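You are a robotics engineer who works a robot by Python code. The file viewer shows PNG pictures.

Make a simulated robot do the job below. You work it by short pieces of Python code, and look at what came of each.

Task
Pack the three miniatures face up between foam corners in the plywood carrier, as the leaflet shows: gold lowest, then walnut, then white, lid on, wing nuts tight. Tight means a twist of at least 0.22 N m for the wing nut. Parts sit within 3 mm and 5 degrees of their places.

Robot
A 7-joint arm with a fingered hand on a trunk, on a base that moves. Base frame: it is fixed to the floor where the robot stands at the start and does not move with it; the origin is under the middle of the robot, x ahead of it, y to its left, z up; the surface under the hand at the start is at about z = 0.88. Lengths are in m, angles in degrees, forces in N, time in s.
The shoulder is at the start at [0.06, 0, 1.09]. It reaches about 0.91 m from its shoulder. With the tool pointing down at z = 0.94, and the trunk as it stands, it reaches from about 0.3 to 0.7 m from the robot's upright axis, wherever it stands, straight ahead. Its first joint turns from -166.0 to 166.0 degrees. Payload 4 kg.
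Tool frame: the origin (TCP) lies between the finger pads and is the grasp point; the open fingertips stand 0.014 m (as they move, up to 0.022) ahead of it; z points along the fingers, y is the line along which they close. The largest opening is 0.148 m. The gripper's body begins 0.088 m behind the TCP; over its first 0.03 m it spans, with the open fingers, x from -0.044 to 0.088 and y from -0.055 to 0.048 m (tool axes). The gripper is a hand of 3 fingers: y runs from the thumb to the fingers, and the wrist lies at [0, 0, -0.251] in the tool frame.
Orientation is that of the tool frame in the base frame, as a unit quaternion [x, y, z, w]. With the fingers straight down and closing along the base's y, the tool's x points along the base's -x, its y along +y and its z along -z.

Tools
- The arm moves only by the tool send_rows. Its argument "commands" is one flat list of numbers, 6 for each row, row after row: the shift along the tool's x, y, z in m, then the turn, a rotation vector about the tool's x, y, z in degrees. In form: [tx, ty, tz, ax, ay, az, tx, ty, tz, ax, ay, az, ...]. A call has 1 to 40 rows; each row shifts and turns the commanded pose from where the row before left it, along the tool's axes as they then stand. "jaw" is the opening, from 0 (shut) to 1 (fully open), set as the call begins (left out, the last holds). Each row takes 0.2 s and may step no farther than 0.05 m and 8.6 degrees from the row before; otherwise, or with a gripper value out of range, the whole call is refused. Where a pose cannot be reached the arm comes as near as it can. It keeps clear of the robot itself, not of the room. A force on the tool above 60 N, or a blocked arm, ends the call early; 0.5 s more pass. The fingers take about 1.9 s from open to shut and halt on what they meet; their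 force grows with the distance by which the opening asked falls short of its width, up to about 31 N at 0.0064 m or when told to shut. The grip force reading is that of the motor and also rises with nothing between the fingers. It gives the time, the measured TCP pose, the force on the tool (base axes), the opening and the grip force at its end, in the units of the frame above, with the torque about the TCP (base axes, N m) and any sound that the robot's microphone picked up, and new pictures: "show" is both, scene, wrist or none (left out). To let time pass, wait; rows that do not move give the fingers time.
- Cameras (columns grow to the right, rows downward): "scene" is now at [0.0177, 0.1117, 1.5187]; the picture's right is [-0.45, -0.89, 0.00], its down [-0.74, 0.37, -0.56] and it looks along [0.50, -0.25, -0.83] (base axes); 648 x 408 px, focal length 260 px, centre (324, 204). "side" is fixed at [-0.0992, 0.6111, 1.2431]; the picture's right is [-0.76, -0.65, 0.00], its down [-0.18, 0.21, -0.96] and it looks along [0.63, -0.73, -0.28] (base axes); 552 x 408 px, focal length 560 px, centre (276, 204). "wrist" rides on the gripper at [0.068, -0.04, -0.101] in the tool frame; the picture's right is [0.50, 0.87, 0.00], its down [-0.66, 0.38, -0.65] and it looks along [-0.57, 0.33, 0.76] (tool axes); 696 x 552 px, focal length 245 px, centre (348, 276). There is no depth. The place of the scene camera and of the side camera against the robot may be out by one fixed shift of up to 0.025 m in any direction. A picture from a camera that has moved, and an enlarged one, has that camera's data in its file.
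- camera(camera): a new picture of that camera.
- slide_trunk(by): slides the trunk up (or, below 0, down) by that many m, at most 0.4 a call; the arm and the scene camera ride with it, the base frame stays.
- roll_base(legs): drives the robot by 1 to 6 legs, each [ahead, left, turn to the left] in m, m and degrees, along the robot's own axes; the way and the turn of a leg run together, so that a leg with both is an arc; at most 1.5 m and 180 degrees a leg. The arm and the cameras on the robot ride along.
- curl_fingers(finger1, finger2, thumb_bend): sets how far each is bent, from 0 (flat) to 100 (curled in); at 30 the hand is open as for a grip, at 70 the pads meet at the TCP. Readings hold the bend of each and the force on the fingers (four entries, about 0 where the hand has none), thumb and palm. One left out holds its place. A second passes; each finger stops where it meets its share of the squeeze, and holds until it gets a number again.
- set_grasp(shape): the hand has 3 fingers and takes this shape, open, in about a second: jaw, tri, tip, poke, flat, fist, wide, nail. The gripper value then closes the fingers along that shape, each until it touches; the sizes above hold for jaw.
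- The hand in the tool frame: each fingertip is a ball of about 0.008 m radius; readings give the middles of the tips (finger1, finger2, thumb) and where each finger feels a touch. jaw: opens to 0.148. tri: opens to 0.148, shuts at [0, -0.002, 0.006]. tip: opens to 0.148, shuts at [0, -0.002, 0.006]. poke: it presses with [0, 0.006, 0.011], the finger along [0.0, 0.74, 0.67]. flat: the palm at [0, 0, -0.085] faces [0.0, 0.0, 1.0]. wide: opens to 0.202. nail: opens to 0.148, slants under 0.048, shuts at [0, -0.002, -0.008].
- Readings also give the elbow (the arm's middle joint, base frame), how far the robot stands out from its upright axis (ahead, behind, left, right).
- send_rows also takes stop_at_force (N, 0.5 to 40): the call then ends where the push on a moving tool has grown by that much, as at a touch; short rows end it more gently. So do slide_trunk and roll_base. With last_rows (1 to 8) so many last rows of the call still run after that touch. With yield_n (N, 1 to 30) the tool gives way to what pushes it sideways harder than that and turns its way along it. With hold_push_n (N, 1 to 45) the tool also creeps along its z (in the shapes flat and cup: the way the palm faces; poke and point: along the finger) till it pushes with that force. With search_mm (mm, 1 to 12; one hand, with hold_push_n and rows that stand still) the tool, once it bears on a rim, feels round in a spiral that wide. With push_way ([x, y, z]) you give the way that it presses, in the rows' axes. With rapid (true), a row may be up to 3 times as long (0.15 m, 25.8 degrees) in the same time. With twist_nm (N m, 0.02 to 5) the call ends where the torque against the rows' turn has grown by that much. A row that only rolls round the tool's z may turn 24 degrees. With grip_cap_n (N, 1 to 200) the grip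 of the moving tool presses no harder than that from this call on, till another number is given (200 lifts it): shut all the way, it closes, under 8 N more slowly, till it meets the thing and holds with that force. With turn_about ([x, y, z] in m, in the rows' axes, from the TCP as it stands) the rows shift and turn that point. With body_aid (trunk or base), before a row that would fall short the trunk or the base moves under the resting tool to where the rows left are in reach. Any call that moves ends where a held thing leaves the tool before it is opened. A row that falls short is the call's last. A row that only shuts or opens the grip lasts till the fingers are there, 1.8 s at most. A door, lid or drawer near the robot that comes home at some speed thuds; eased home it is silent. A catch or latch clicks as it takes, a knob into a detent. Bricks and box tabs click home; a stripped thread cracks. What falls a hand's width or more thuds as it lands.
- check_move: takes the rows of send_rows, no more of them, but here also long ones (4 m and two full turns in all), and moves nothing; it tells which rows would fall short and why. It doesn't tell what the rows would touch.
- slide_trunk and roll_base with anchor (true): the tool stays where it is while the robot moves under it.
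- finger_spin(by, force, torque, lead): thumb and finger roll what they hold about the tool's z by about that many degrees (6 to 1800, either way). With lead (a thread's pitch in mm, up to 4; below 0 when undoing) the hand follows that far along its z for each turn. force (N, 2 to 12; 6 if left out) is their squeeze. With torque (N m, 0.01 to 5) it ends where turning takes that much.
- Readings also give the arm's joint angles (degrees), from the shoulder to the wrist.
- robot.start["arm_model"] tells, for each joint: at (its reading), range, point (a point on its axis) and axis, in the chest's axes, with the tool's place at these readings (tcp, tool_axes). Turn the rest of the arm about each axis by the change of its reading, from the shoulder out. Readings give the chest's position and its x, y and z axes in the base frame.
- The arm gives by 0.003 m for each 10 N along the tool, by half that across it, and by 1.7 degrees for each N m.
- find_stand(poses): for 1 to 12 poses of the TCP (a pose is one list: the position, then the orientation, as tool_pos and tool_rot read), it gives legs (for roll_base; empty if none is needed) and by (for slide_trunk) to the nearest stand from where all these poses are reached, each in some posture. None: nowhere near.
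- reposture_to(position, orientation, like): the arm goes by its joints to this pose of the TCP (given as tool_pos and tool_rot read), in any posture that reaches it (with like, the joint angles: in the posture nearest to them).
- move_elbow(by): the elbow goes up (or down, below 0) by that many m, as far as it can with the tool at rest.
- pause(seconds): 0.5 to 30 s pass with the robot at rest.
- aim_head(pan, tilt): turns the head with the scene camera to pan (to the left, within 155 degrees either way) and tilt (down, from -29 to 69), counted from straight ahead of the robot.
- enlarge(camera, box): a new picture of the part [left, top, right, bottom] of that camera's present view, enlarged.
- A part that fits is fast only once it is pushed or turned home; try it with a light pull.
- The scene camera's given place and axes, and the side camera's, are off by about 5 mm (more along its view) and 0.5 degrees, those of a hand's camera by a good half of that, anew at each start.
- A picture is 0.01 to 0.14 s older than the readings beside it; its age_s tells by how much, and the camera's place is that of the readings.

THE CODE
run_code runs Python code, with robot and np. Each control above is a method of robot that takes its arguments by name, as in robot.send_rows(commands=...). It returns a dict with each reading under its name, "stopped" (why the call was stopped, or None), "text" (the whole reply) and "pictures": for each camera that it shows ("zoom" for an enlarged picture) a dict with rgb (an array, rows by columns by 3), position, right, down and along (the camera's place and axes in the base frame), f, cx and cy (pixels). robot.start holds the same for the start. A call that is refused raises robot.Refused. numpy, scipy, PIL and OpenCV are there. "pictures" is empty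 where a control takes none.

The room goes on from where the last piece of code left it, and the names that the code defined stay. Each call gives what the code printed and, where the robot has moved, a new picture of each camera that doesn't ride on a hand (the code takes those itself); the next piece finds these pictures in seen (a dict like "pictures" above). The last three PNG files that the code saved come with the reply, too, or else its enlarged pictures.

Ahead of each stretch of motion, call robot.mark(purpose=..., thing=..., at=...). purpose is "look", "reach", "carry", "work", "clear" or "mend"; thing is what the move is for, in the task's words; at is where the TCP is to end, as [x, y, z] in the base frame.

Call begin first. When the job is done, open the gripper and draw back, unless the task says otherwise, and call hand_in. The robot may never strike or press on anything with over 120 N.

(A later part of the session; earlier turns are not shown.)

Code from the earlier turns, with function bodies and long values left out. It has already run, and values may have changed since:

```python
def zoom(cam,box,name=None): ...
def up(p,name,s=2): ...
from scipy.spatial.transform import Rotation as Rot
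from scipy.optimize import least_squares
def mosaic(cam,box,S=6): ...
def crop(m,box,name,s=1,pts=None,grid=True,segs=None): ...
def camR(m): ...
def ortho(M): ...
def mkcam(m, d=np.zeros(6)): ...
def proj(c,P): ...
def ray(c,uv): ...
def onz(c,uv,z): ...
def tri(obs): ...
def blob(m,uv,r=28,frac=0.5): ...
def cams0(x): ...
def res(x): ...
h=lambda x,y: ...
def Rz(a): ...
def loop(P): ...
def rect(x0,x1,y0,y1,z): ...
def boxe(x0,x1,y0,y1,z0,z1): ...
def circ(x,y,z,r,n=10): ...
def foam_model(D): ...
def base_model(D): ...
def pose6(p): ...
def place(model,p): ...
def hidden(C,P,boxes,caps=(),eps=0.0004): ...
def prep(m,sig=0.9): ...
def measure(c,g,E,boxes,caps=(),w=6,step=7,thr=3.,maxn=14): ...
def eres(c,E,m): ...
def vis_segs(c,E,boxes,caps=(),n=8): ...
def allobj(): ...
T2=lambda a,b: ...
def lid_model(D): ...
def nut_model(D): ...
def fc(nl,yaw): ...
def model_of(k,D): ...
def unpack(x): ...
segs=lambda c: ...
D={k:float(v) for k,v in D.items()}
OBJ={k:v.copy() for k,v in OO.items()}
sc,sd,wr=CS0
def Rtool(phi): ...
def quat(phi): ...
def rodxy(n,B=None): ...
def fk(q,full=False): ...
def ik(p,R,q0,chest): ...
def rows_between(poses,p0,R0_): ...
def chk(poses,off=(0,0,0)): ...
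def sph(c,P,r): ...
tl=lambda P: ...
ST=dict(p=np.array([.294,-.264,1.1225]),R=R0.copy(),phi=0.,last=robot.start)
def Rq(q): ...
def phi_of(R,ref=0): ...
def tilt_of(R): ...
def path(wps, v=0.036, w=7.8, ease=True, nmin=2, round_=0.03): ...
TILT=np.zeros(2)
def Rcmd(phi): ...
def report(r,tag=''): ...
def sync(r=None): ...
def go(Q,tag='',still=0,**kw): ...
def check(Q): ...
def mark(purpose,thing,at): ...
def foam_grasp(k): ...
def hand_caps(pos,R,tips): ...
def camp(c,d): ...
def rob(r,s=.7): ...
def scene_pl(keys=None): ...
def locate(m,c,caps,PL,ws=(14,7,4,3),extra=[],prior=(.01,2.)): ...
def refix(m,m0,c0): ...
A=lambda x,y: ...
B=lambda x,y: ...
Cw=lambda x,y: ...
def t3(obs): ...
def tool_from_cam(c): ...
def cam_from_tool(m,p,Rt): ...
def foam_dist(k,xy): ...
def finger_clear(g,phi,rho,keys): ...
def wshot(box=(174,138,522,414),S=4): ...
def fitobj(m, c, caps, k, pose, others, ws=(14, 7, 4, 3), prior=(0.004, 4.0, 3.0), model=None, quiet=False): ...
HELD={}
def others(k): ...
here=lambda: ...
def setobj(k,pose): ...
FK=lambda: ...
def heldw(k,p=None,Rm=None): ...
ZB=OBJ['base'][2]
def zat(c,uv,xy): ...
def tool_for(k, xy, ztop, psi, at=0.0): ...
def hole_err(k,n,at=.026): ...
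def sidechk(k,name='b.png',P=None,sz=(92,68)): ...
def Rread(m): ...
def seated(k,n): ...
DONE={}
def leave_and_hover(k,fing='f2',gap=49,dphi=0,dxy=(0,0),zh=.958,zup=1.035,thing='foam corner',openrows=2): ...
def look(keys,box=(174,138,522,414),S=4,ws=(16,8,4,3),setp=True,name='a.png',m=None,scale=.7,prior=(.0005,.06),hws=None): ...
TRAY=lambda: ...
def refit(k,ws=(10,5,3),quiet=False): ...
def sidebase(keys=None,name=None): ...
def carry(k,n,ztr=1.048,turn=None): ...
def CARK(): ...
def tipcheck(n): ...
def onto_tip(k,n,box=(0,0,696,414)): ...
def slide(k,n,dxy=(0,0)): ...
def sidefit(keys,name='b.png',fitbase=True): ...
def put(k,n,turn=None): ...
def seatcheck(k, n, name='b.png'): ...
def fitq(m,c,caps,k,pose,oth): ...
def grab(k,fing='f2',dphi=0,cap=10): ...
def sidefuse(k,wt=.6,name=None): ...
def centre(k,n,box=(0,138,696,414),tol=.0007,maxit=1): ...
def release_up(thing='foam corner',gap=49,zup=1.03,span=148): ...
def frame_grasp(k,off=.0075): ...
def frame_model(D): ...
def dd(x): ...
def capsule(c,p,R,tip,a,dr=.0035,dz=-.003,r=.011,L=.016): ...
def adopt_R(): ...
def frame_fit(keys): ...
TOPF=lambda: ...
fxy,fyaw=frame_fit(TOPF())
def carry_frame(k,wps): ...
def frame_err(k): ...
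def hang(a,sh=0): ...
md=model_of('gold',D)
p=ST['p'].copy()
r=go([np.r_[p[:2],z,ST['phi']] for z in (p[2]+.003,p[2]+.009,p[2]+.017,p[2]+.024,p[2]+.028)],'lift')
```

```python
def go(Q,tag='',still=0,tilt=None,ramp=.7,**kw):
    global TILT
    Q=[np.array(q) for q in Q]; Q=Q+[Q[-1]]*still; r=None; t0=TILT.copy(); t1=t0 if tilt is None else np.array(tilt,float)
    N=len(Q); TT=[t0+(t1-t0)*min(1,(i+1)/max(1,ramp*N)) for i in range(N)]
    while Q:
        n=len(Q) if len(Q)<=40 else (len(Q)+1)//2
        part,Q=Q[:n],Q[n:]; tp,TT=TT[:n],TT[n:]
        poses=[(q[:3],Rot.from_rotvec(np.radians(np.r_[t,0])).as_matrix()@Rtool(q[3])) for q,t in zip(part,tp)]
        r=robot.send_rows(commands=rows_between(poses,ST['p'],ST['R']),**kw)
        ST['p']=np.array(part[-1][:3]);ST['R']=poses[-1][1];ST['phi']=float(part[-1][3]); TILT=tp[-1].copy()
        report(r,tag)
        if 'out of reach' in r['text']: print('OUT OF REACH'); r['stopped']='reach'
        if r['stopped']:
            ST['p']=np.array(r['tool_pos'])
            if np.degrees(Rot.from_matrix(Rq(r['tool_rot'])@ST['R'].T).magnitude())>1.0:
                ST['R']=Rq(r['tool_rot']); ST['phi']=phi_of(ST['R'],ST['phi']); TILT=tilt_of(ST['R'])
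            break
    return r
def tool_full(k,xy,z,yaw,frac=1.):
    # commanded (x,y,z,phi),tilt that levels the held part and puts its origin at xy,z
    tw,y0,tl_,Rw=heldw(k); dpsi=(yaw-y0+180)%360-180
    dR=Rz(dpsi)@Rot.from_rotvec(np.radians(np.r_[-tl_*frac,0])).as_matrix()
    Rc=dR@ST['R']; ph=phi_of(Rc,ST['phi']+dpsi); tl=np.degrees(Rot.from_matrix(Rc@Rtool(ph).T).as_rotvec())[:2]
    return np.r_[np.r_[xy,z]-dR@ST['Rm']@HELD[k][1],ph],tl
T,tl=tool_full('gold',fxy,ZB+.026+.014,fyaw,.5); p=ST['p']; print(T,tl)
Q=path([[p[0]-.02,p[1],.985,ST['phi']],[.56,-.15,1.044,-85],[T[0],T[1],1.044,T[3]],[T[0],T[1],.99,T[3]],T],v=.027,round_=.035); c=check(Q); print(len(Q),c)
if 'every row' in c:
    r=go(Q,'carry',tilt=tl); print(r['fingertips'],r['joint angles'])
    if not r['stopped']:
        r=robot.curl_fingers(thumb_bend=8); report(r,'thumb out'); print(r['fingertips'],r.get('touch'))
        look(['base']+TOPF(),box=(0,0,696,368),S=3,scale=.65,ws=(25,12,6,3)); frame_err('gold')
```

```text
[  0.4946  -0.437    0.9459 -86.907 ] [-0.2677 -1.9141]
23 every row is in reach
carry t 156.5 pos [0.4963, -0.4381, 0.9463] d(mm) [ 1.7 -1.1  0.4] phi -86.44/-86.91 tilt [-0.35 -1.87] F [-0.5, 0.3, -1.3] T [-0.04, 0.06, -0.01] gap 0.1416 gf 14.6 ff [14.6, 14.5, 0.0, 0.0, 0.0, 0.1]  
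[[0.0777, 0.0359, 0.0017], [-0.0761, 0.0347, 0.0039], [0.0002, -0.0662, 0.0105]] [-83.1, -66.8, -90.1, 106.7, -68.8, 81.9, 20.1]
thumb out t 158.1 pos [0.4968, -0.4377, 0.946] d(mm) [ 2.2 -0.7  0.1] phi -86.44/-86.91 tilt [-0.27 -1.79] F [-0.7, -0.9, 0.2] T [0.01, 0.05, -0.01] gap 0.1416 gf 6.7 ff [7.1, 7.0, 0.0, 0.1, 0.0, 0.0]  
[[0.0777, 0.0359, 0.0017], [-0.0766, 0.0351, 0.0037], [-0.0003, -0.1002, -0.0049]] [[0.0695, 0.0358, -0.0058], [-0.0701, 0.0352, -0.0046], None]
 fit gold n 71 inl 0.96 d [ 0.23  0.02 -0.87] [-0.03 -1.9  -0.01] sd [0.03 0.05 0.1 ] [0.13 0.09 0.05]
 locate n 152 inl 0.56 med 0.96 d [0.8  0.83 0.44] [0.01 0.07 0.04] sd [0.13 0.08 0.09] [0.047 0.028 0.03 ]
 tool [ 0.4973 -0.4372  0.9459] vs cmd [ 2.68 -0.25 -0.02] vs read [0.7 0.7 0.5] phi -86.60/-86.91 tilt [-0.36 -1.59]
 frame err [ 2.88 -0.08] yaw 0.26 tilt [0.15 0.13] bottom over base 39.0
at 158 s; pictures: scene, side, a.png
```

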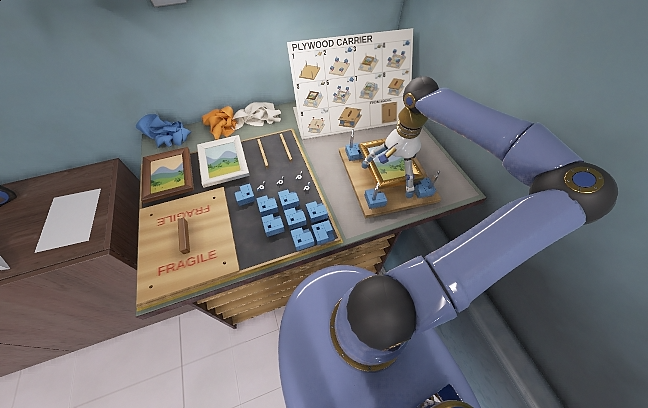

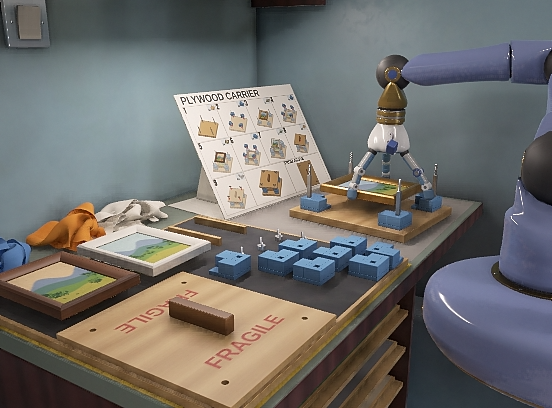

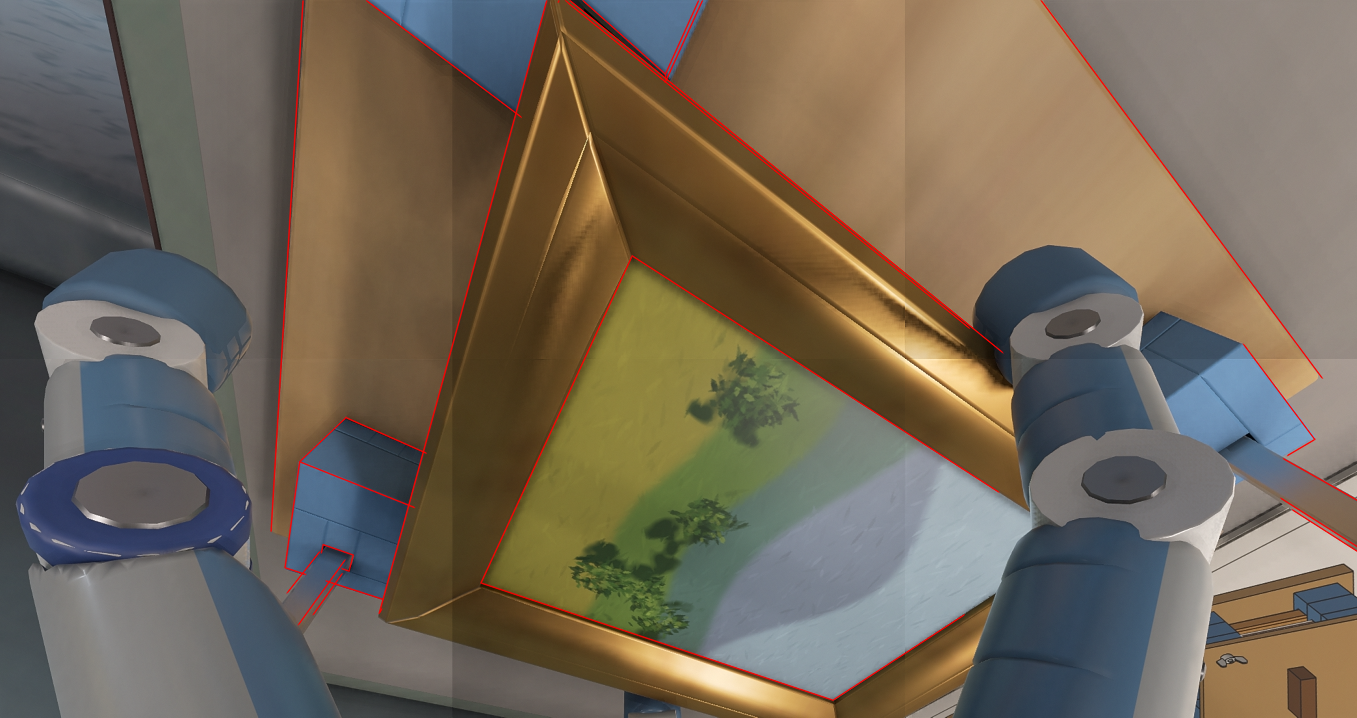

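```python
def joint(k,keys,mw=None,ms=None,names=('a.png','b.png'),scale=.65,extra_views=()):
    # wrist + side: fit wrist camera, held part (6 dof) and the corners' xy/yaw together
    mw=mw or ST['m']; ms=ms or mosaic('side',[280,140,464,276]); cs=refix(ms,None,sd); cw0=ST['c']; caps=ST['caps']
    tw,yaw,tl_,Rw=heldw(k); O0={j:OBJ[j].copy() for j in keys}; md={j:model_of(j,D) for j in keys+[k,'base']}
    def un(x):
        cw=camp(cw0,x[:6]); P={k:(Rot.from_rotvec(np.radians(x[9:12])).as_matrix()@Rw,tw+x[6:9]),'base':pose6(OBJ['base'])}
        for i,j in enumerate(keys): P[j]=pose6(O0[j]+np.r_[x[12+3*i:14+3*i],0,x[14+3*i]])
        return cw,P
    x=np.zeros(12+3*len(keys)); rest=sum([o[1] for o in scene_pl([j for j in OBJ if j not in md and j not in HELD]).values()],[])
    pri=np.r_[[.0006]*3,[.06]*3,[.002]*3,[1.]*3,[.0003,.0003,.5]*len(keys)]
    for w in (5,3):
        cw,P=un(x); PL={j:place(md[j],P[j]) for j in P}; BX=sum([o[1] for o in PL.values()],[])+rest; MS=[]
        for vi,(m_,c_) in enumerate(((mw,cw),(ms,cs))):
            for j in P:
                E=PL[j][0]; sel=np.arange(4,len(E)) if j=='base' else np.arange(len(E))
                q=measure(c_,prep(m_),E[sel],BX,caps,w=w)
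                if q is not None: MS.append((vi,j,sel,q))
        def f(x):
            cw,P=un(x); EE={j:md[j][0]@P[j][0].T+P[j][1] for j in P}
            return np.r_[rob(np.concatenate([eres((cw,cs)[vi],EE[j][sel],q) for vi,j,sel,q in MS])),x/pri]
        s=least_squares(f,x,x_scale=pri); x=s.x
    cw,P=un(x); p,Rm=tool_from_cam(cw); print(' joint cam',np.round(x[:3]*1e3,2),'part',np.round(x[6:9]*1e3,2),np.round(x[9:12],2),'corners',np.round(x[12:].reshape(-1,3)*[1e3,1e3,1],2).tolist(),'rms %.2f'%np.sqrt(np.mean(s.fun**2)))
    ST['p']=ST['p']+p-ST['pm']; ST['pm']=p; ST['Rm']=Rm; ST['c']=cw; HELD[k]=(Rm.T@P[k][0],Rm.T@(P[k][1]-p))
    for j in keys: setobj(j,P[j])
    PL={j:place(md[j],P[j]) for j in P}; BX=sum([o[1] for o in PL.values()],[])+rest
    for m_,c_,nm,s_ in ((mw,cw,names[0],scale),(ms,cs,names[1],1.25)):
        if nm: crop(m_,[0,0,9999,9999],nm,s_,segs=sum([vis_segs(c_,o[0],BX,caps) for o in PL.values()],[]),grid=False)
T,tl=tool_full('gold',fxy,ZB+.026+.0035,fyaw,0)
r=go([np.r_[T[:2],z,T[3]] for z in np.linspace(ST['p'][2]-.001,T[2],4)],'near')
look(TOPF(),box=(0,0,696,414),name=None,ws=(8,4,3)); joint('gold',TOPF(),scale=.5); fxy,fyaw=frame_fit(TOPF()); frame_err('gold')
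```

```text
near t 159.1 pos [0.4936, -0.44, 0.9373] d(mm) [-0.8 -3.   0.9] phi -86.92/-87.17 tilt [-0.42 -2.28] F [0.0, 0.1, -0.3] T [0.01, 0.04, 0.01] gap 0.1416 gf 7.5 ff [7.0, 7.0, 0.0, 0.0, 0.0, 0.0]  
 fit gold n 71 inl 0.90 d [-0.05  0.03  0.04] [0.08 0.08 0.02] sd [0.03 0.04 0.09] [0.11 0.08 0.04]
 locate n 88 inl 0.65 med 0.62 d [0.43 0.57 0.07] [-0.05 -0.07 -0.04] sd [0.17 0.18 0.09] [0.054 0.046 0.017]
 tool [ 0.494  -0.4394  0.9372] vs cmd [-0.43 -2.44  0.86] vs read [0.5 0.7 0. ] phi -87.10/-87.17 tilt [-0.29 -2.16]
 joint cam [-0.01  0.29  0.26] part [-0.07  0.32  0.25] [-0.16  0.3   0.04] corners [[0.19, 0.09, -0.56], [0.09, -0.15, 0.23], [-0.03, -0.21, 0.41], [0.0, 0.0, 0.0]] rms 0.43
 best frame offset [ 0.28 -0.3   0.41] least gap 0.50 mm
 frame err [-0.43 -1.99] yaw -0.11 tilt [ 0.15 -0.06] bottom over base 31.0
at 159 s; pictures: scene, side, a.png, b.png
```

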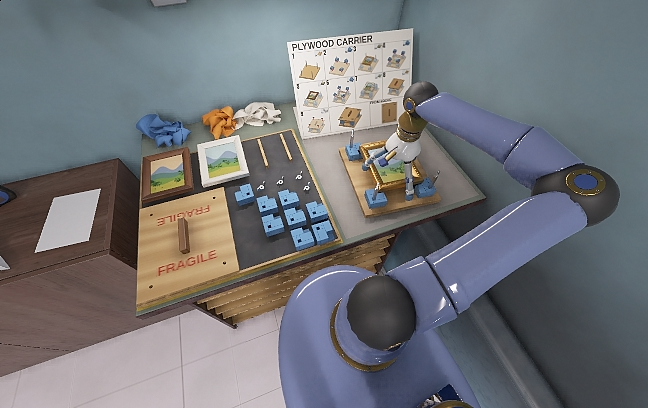

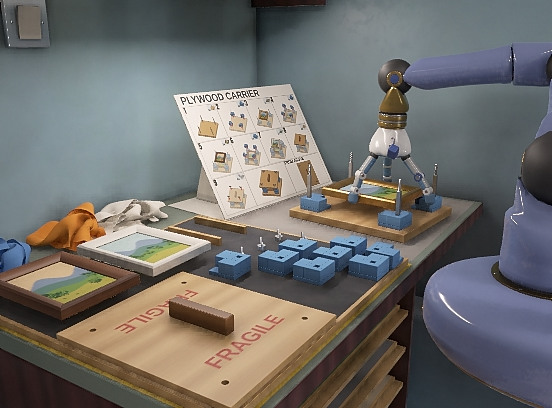

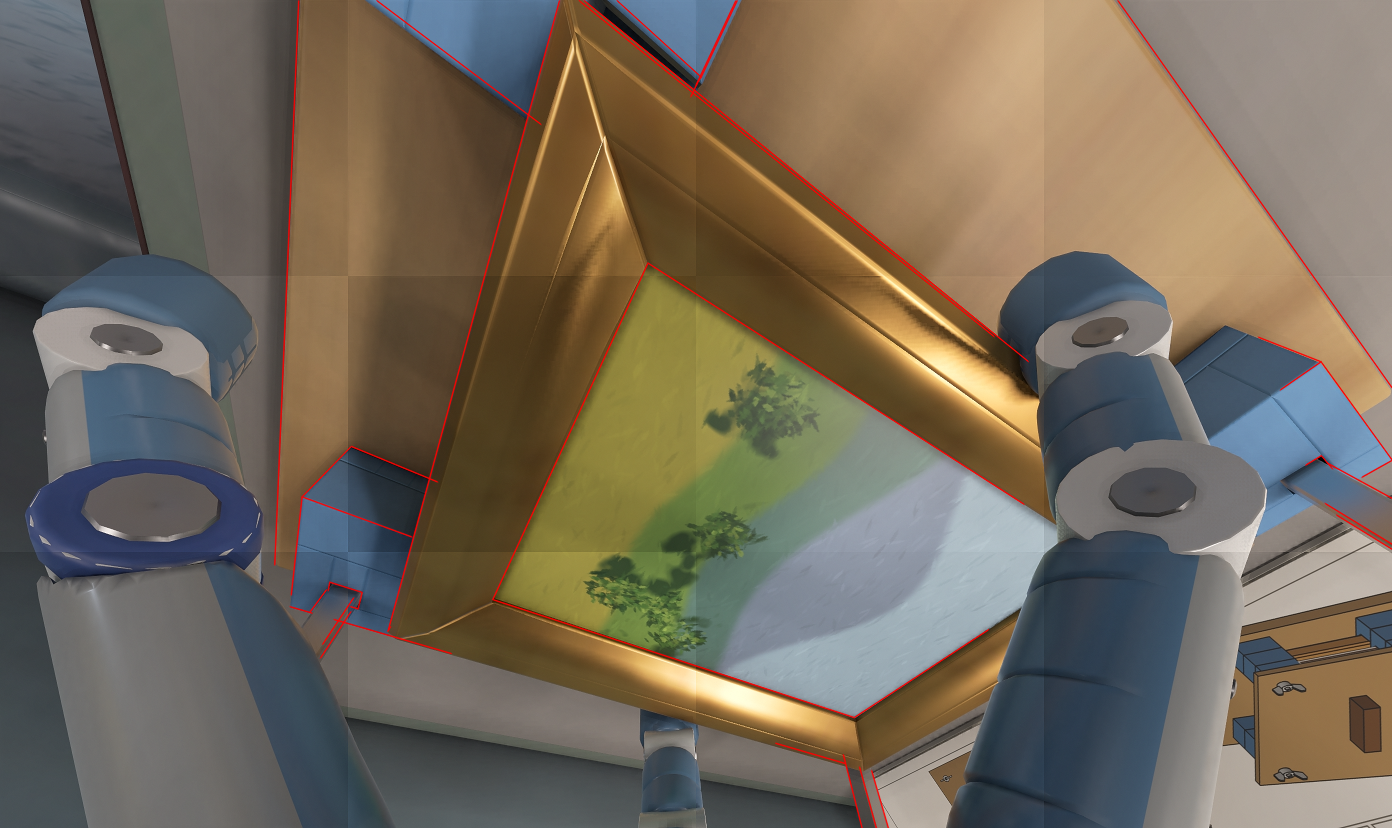

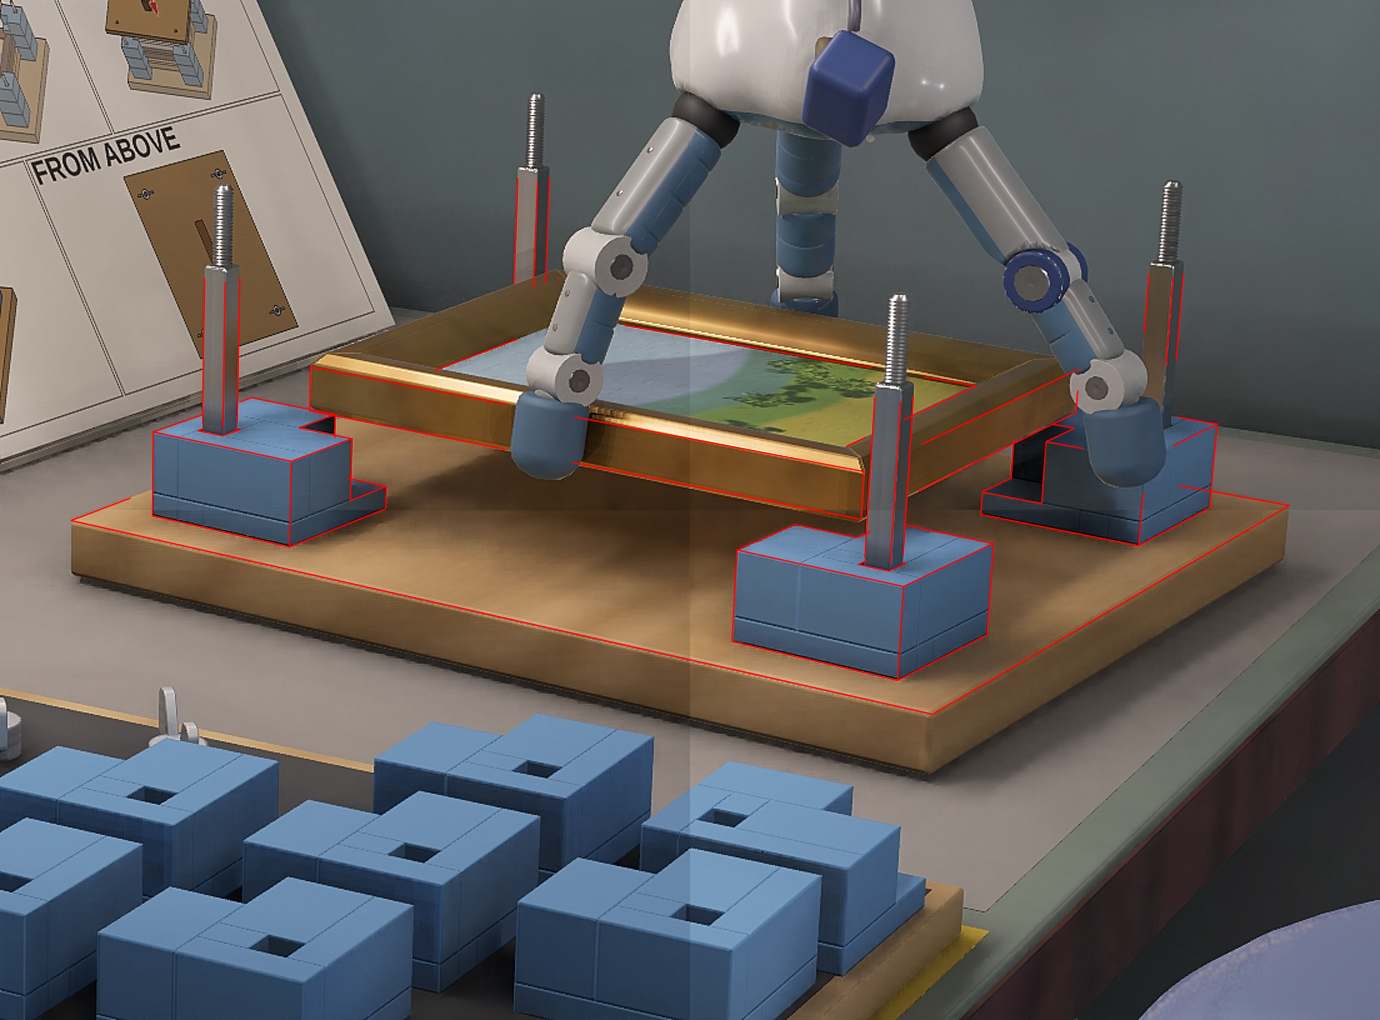

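```python
T,tl=tool_full('gold',fxy,ZB+.0265+.002,fyaw,0)
r=go([np.r_[T[:2],z,T[3]] for z in np.linspace(ST['p'][2]-.001,T[2],2)],'align')
look(TOPF(),box=(0,0,696,414),name=None,ws=(8,4,3)); joint('gold',TOPF(),scale=.5,names=('a.png',None)); fxy,fyaw=frame_fit(TOPF()); frame_err('gold')
```

```text
align t 159.8 pos [0.4946, -0.4366, 0.9328] d(mm) [ 0.2  0.6 -2.2] phi -86.92/-87.06 tilt [-0.42 -2.28] F [0.1, -0.3, 0.1] T [-0.01, 0.07, 0.02] gap 0.1416 gf 7.0 ff [7.1, 7.1, 0.0, 0.0, 0.1, 0.0]  
 fit gold n 70 inl 0.89 d [ 0.02  0.02 -0.11] [ 0.15 -0.37 -0.02] sd [0.03 0.04 0.08] [0.1  0.07 0.04]
 locate n 136 inl 0.66 med 0.53 d [-0.35  0.13  0.33] [ 0.   -0.08  0.02] sd [0.06 0.09 0.11] [0.039 0.021 0.023]
 tool [ 0.4936 -0.4363  0.9337] vs cmd [-0.77  0.88 -1.25] vs read [-0.2  0.2  0.3] phi -86.92/-87.06 tilt [-0.34 -2.15]
 joint cam [ 0.09 -0.21  0.33] part [ 0.16 -0.08  0.6 ] [-0.18  0.41  0.  ] corners [[0.09, 0.03, -0.0], [-0.06, 0.1, 0.41], [0.1, -0.18, 0.15], [0.14, -0.1, 0.05]] rms 0.45
 best frame offset [ 0.36 -0.37  0.4 ] least gap 0.58 mm
 frame err [-0.67  0.9 ] yaw 0.05 tilt [ 0.06 -0.06] bottom over base 27.8
at 160 s; pictures: scene, side, a.png
```

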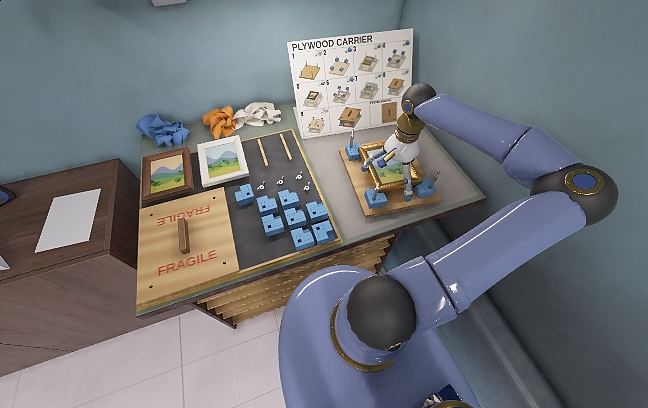

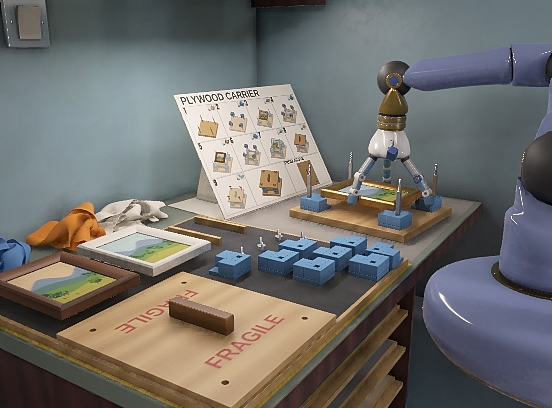

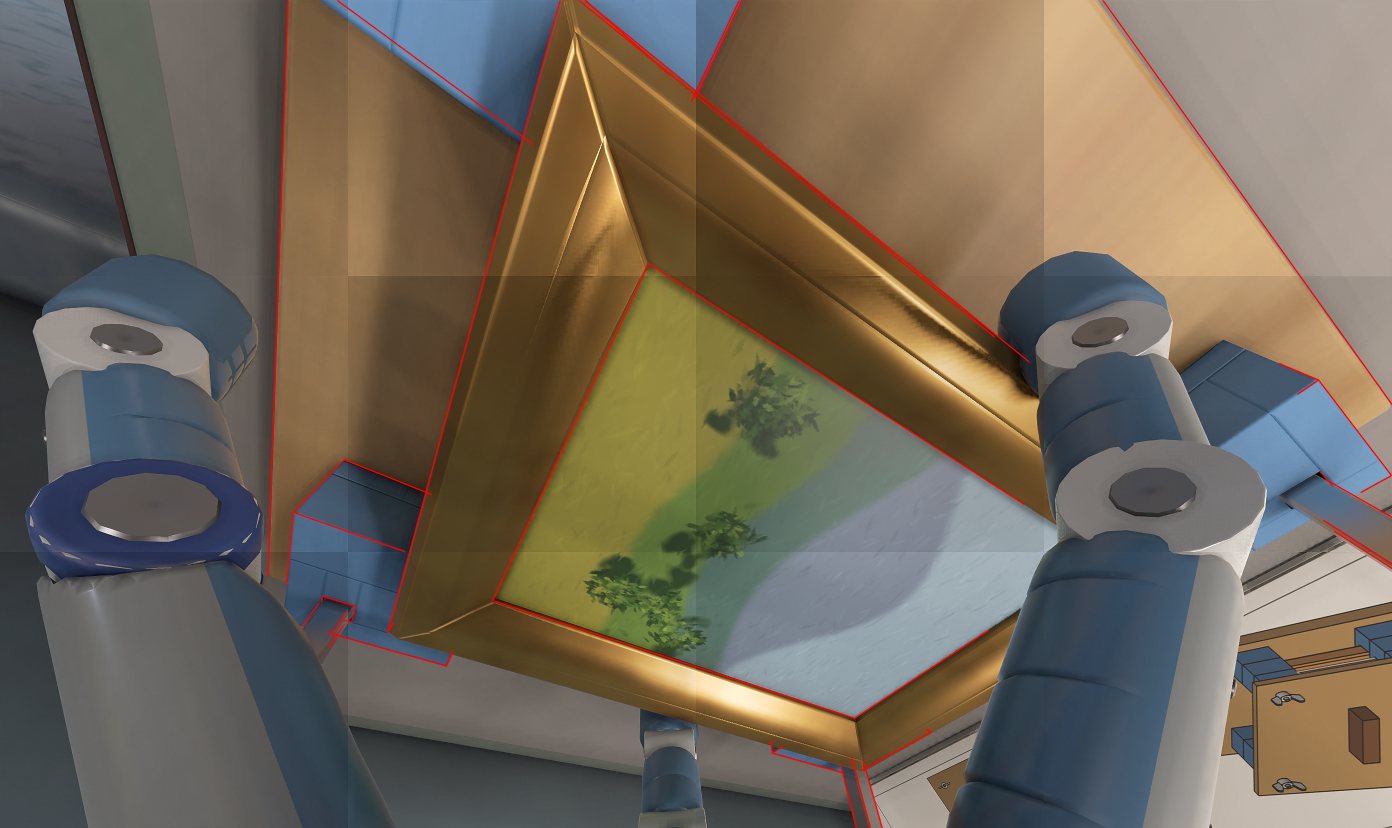

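```python
ps=fitobj(ST['m'],ST['c'],ST['caps'],'F0',pose6(OBJ['F0']),place(md,heldw('gold')[3::-3] if False else (heldw('gold')[3],heldw('gold')[0]))[1],ws=(25,12,6,3),prior=(.0005,2,.1))
print(OBJ['F0'],np.degrees(Rot.from_matrix(ps[0]).as_rotvec()),ST['c']['C'])
E,Bx=place(model_of('F0',D),OBJ['F0'])
crop(ST['m'],[560,0,1560,400],'a.png',1.5,segs=[(proj(ST['c'],a),proj(ST['c'],b)) for a,b in E[:14] if min((a-ST['c']['C'])@ST['c']['R'][2],(b-ST['c']['C'])@ST['c']['R'][2])>.02])
SC3=mosaic('scene',[335,125,443,230]); crop(SC3,[0,0,648,640],'b.png',2,grid=False)
```

```text
fit F0 n 32 inl 0.69 d [-0.3  -0.99  0.41] [-0.01 -0.02  2.61] sd [0.07 0.06 0.36] [0.1  0.1  0.15]
[  0.4156  -0.3508   0.927  -44.8708] [ -0.0006  -0.0236 -42.2561] [ 0.4502 -0.3703  1.0308]
at 160 s; pictures: a.png, b.png
```

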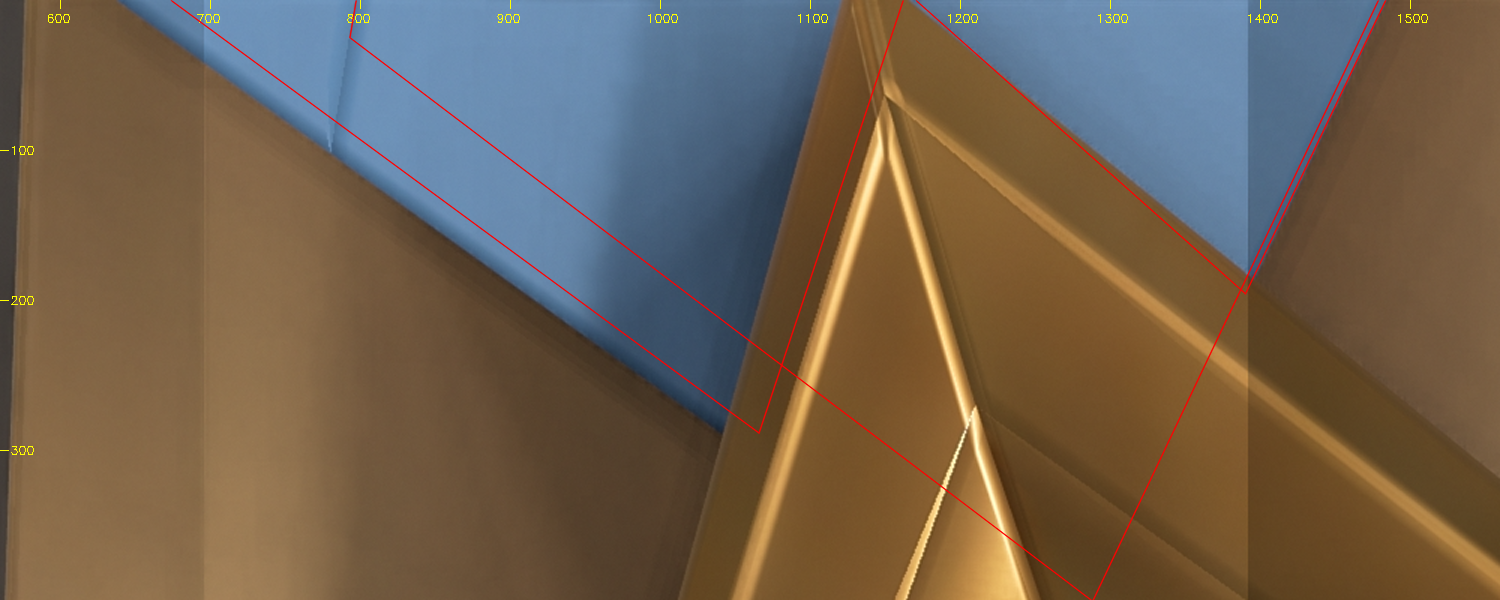

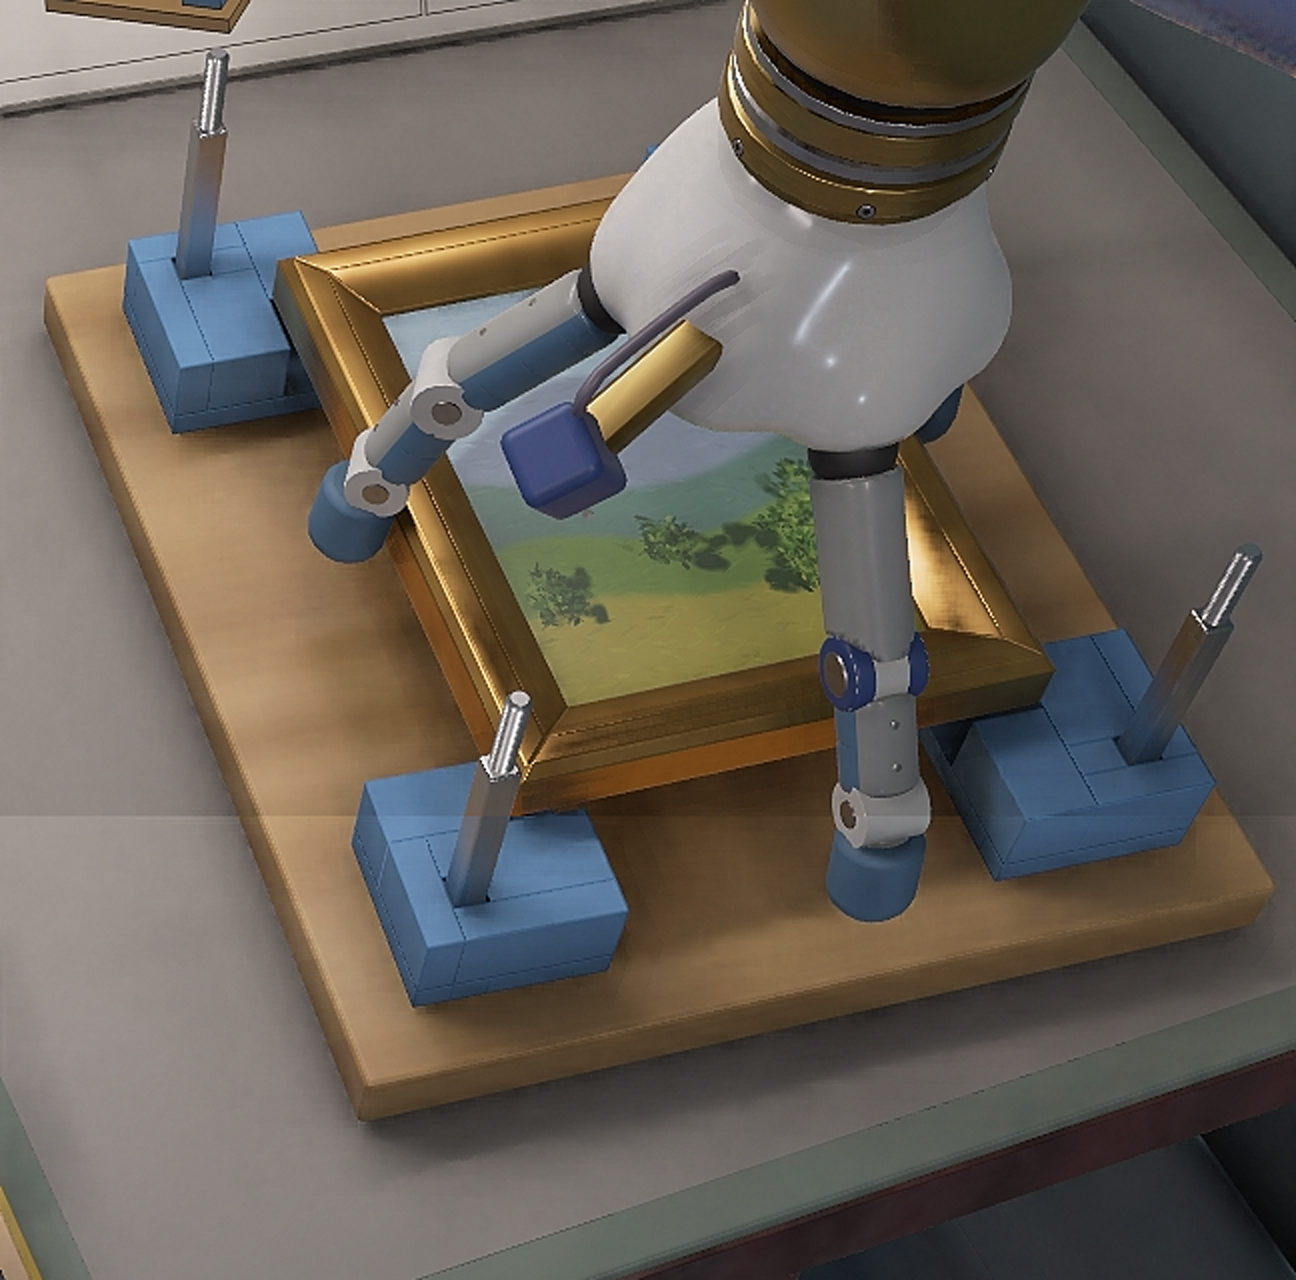

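```python
T,tl=tool_full('gold',fxy+[0,-.0001],ZB+.007,fyaw,0); z0=ST['p'][2]
zs=np.r_[z0,z0-.001,z0-.002,z0-.0035,z0-.005,z0-.008]
r=go([np.r_[T[:2],z,T[3]] for z in zs],'enter',stop_at_force=2.5); print(r['fingertips'])
look(TOPF(),box=(0,0,696,414),name=None,ws=(16,8,4,3)); joint('gold',TOPF(),scale=.5,names=(None,'b.png')); frame_err('gold')
```

```text
enter t 161.4 pos [0.4951, -0.4384, 0.9274] d(mm) [ 0.7 -1.1  1.4] phi -87.00/-87.10 tilt [-0.43 -2.12] F [0.1, 0.0, 0.6] T [0.02, 0.05, -0.02] gap 0.1416 gf 7.1 ff [7.2, 7.1, 0.0, 0.0, 0.0, 0.0]  
[[0.0777, 0.0359, 0.0017], [-0.0766, 0.0351, 0.0037], [-0.0003, -0.1002, -0.0049]]
 fit gold n 71 inl 0.90 d [-0.09  0.03 -0.35] [ 0.28 -0.35 -0.01] sd [0.03 0.04 0.08] [0.1  0.07 0.04]
 locate n 204 inl 0.80 med 0.30 d [0.2  0.08 0.12] [-0.07 -0.   -0.05] sd [0.05 0.04 0.05] [0.02  0.013 0.01 ]
 tool [ 0.4946 -0.4373  0.927 ] vs cmd [0.21 0.   1.07] vs read [0.1 0.2 0. ] phi -87.08/-87.10 tilt [-0.32 -2.13]
 joint cam [ 0.04 -0.1   0.08] part [ 0.05 -0.06  0.25] [-0.12  0.26  0.02] corners [[-0.05, -0.18, 0.3], [0.09, -0.05, -0.04], [0.04, -0.06, 0.11], [0.06, -0.05, 0.08]] rms 0.41
 frame err [ 0.17 -0.18] yaw -0.09 tilt [ 0.15 -0.11] bottom over base 20.7
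at 161 s; pictures: scene, side, b.png
```

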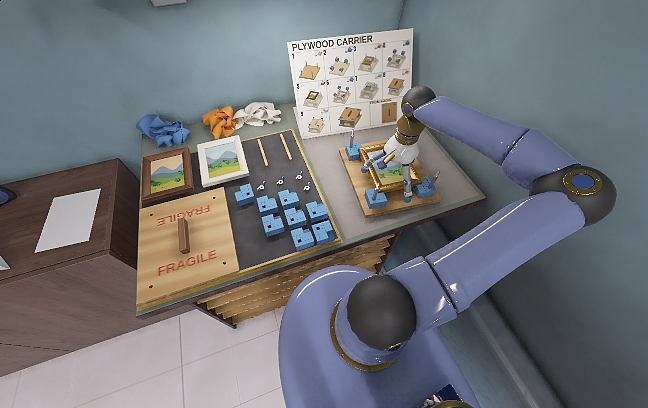

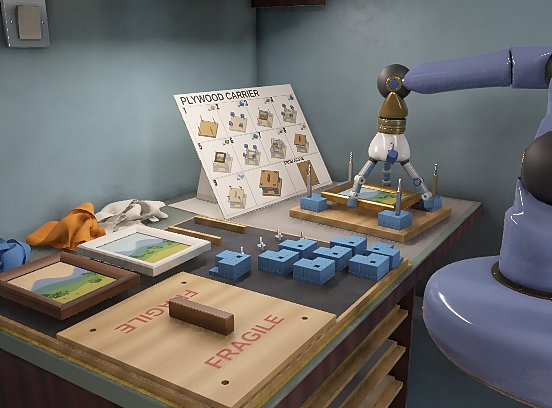

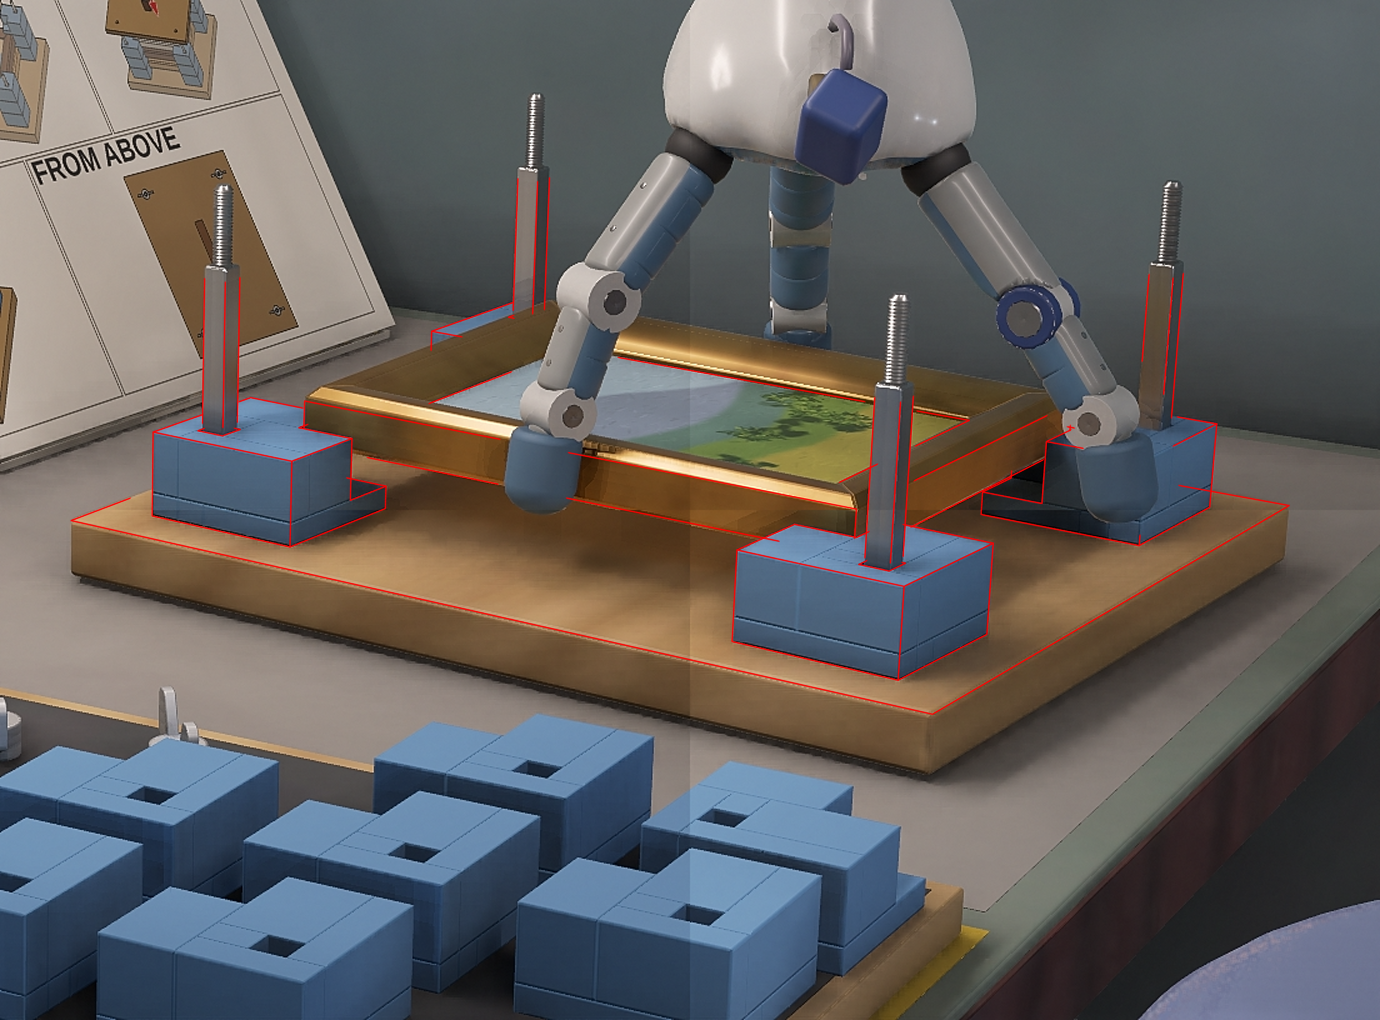

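```python
T,tl=tool_full('gold',fxy,ZB+.0068,fyaw,0); z0=ST['p'][2]
r=go([np.r_[T[:2],z,T[3]] for z in np.r_[np.linspace(z0-.002,T[2]+.001,5),T[2]]],'seat',stop_at_force=3)
print('short by',(r['tool_pos'][2]-T[2])*1e3)
if r['tool_pos'][2]-T[2]<.0035:
    p=ST['p'].copy(); mark('clear','gold miniature',[p[0],p[1],1.03])
    r=go([here()]*3,'open',jaw=180/202); print(r['fingertips'])
    if max(r['finger forces'])<.5:
        HELD.pop('gold'); OBJ['gold']=np.r_[fxy,ZB+.007,fyaw]; DONE['gold']=1
        r=go(path([[p[0],p[1],1.035,ST['phi']]],v=.035),'rise',tilt=(0,0))
        look(['base','gold']+TOPF(),box=(0,0,696,414),scale=.5); refit('gold'); sidefit(TOPF()+['gold']); print(OBJ['gold'],OBJ['base'])
```

```text
seat t 163.1 pos [0.4948, -0.4372, 0.9143] d(mm) [0.4 0.  1.1] phi -86.92/-87.01 tilt [-0.26 -2.44] F [1.4, 0.1, 3.1] T [0.07, -0.1, -0.01] gap 0.1416 gf 7.0 ff [7.4, 7.1, 0.0, 0.0, 0.0, 0.0]  
short by 1.1409428040162206
open t 164.7 pos [0.4947, -0.4371, 0.913] d(mm) [ 0.3  0.1 -0.2] phi -87.08/-87.01 tilt [-0.34 -2.36] F [1.1, -0.1, 0.5] T [-0.02, 0.02, -0.02] gap 0.1792 gf 0.0 ff [0.0, 0.0, 0.1, 0.0, 0.0, 0.0]  
[[0.0841, 0.0484, -0.0041], [-0.085, 0.0494, -0.0036], [-0.0001, -0.0989, -0.0048]]
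rise t 166.9 pos [0.4935, -0.4372, 1.0347] d(mm) [-0.9  0.  -0.3] phi -86.92/-87.01 tilt [-0.24 -0.09] F [0.4, 0.4, -0.8] T [-0.01, 0.01, -0.02] gap 0.1791 gf 0.1 ff [0.1, 0.0, 0.1, 0.0, 0.0, 0.0]  
 locate n 576 inl 0.66 med 0.56 d [ 0.19 -0.18  0.46] [ 0.01 -0.08 -0.12] sd [0.13 0.14 0.08] [0.03  0.029 0.016]
 tool [ 0.4938 -0.4379  1.0349] vs cmd [-0.66 -0.62 -0.12] vs read [ 0.4 -0.1  0.5] phi -86.97/-87.01 tilt [-0.23 -0.2 ]
 fit gold n 123 inl 0.76 d [-0.22  0.29  0.97] [ 0.05 -0.02  0.17] sd [0.05 0.04 0.13] [0.08 0.09 0.04]
 fit base n 151 inl 0.87 d [-0.16 -0.14 -0.55] [-0.22  0.2   0.01] sd [0.26 0.43 0.21] [0.09 0.06 0.03]
 fit F0 n 112 inl 0.99 d [ 0.17  0.08 -0.15] [-0.26  0.   -0.34] sd [0.23 0.41 0.16] [0.17 0.17 0.22]
   F0 nl off [ 0.7 -0. ] top 26.5 yaw -2.1
 fit F4 n 103 inl 0.96 d [ 0.07  0.07 -0.03] [-0.18 -0.03 -0.52] sd [0.29 0.39 0.15] [0.17 0.18 0.3 ]
   F4 fl off [ 0.4 -0. ] top 26.4 yaw -1.1
 fit F1 n 96 inl 0.94 d [-0.05 -0.04  0.01] [-0.22 -0.03 -0.99] sd [0.22 0.44 0.15] [0.17 0.19 0.24]
   F1 nr off [ 0.5 -0.4] top 26.3 yaw -1.7
 fit F8 n 59 inl 1.00 d [-0.02  0.03 -0.05] [-0.21 -0.02 -0.13] sd [0.31 0.43 0.15] [0.2  0.21 0.58]
   F8 fr off [ 0.5 -0. ] top 26.3 yaw -0.6
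 fit gold n 77 inl 0.87 d [-0.32 -1.31  1.64] [ 0.14  0.45 -0.47] sd [0.52 0.83 0.28] [0.1  0.08 0.33]
[ 0.5263 -0.436   0.9089  2.3257] [ 0.5264 -0.4346  0.9003  2.2325]
at 167 s; pictures: scene, side, a.png, b.png
```

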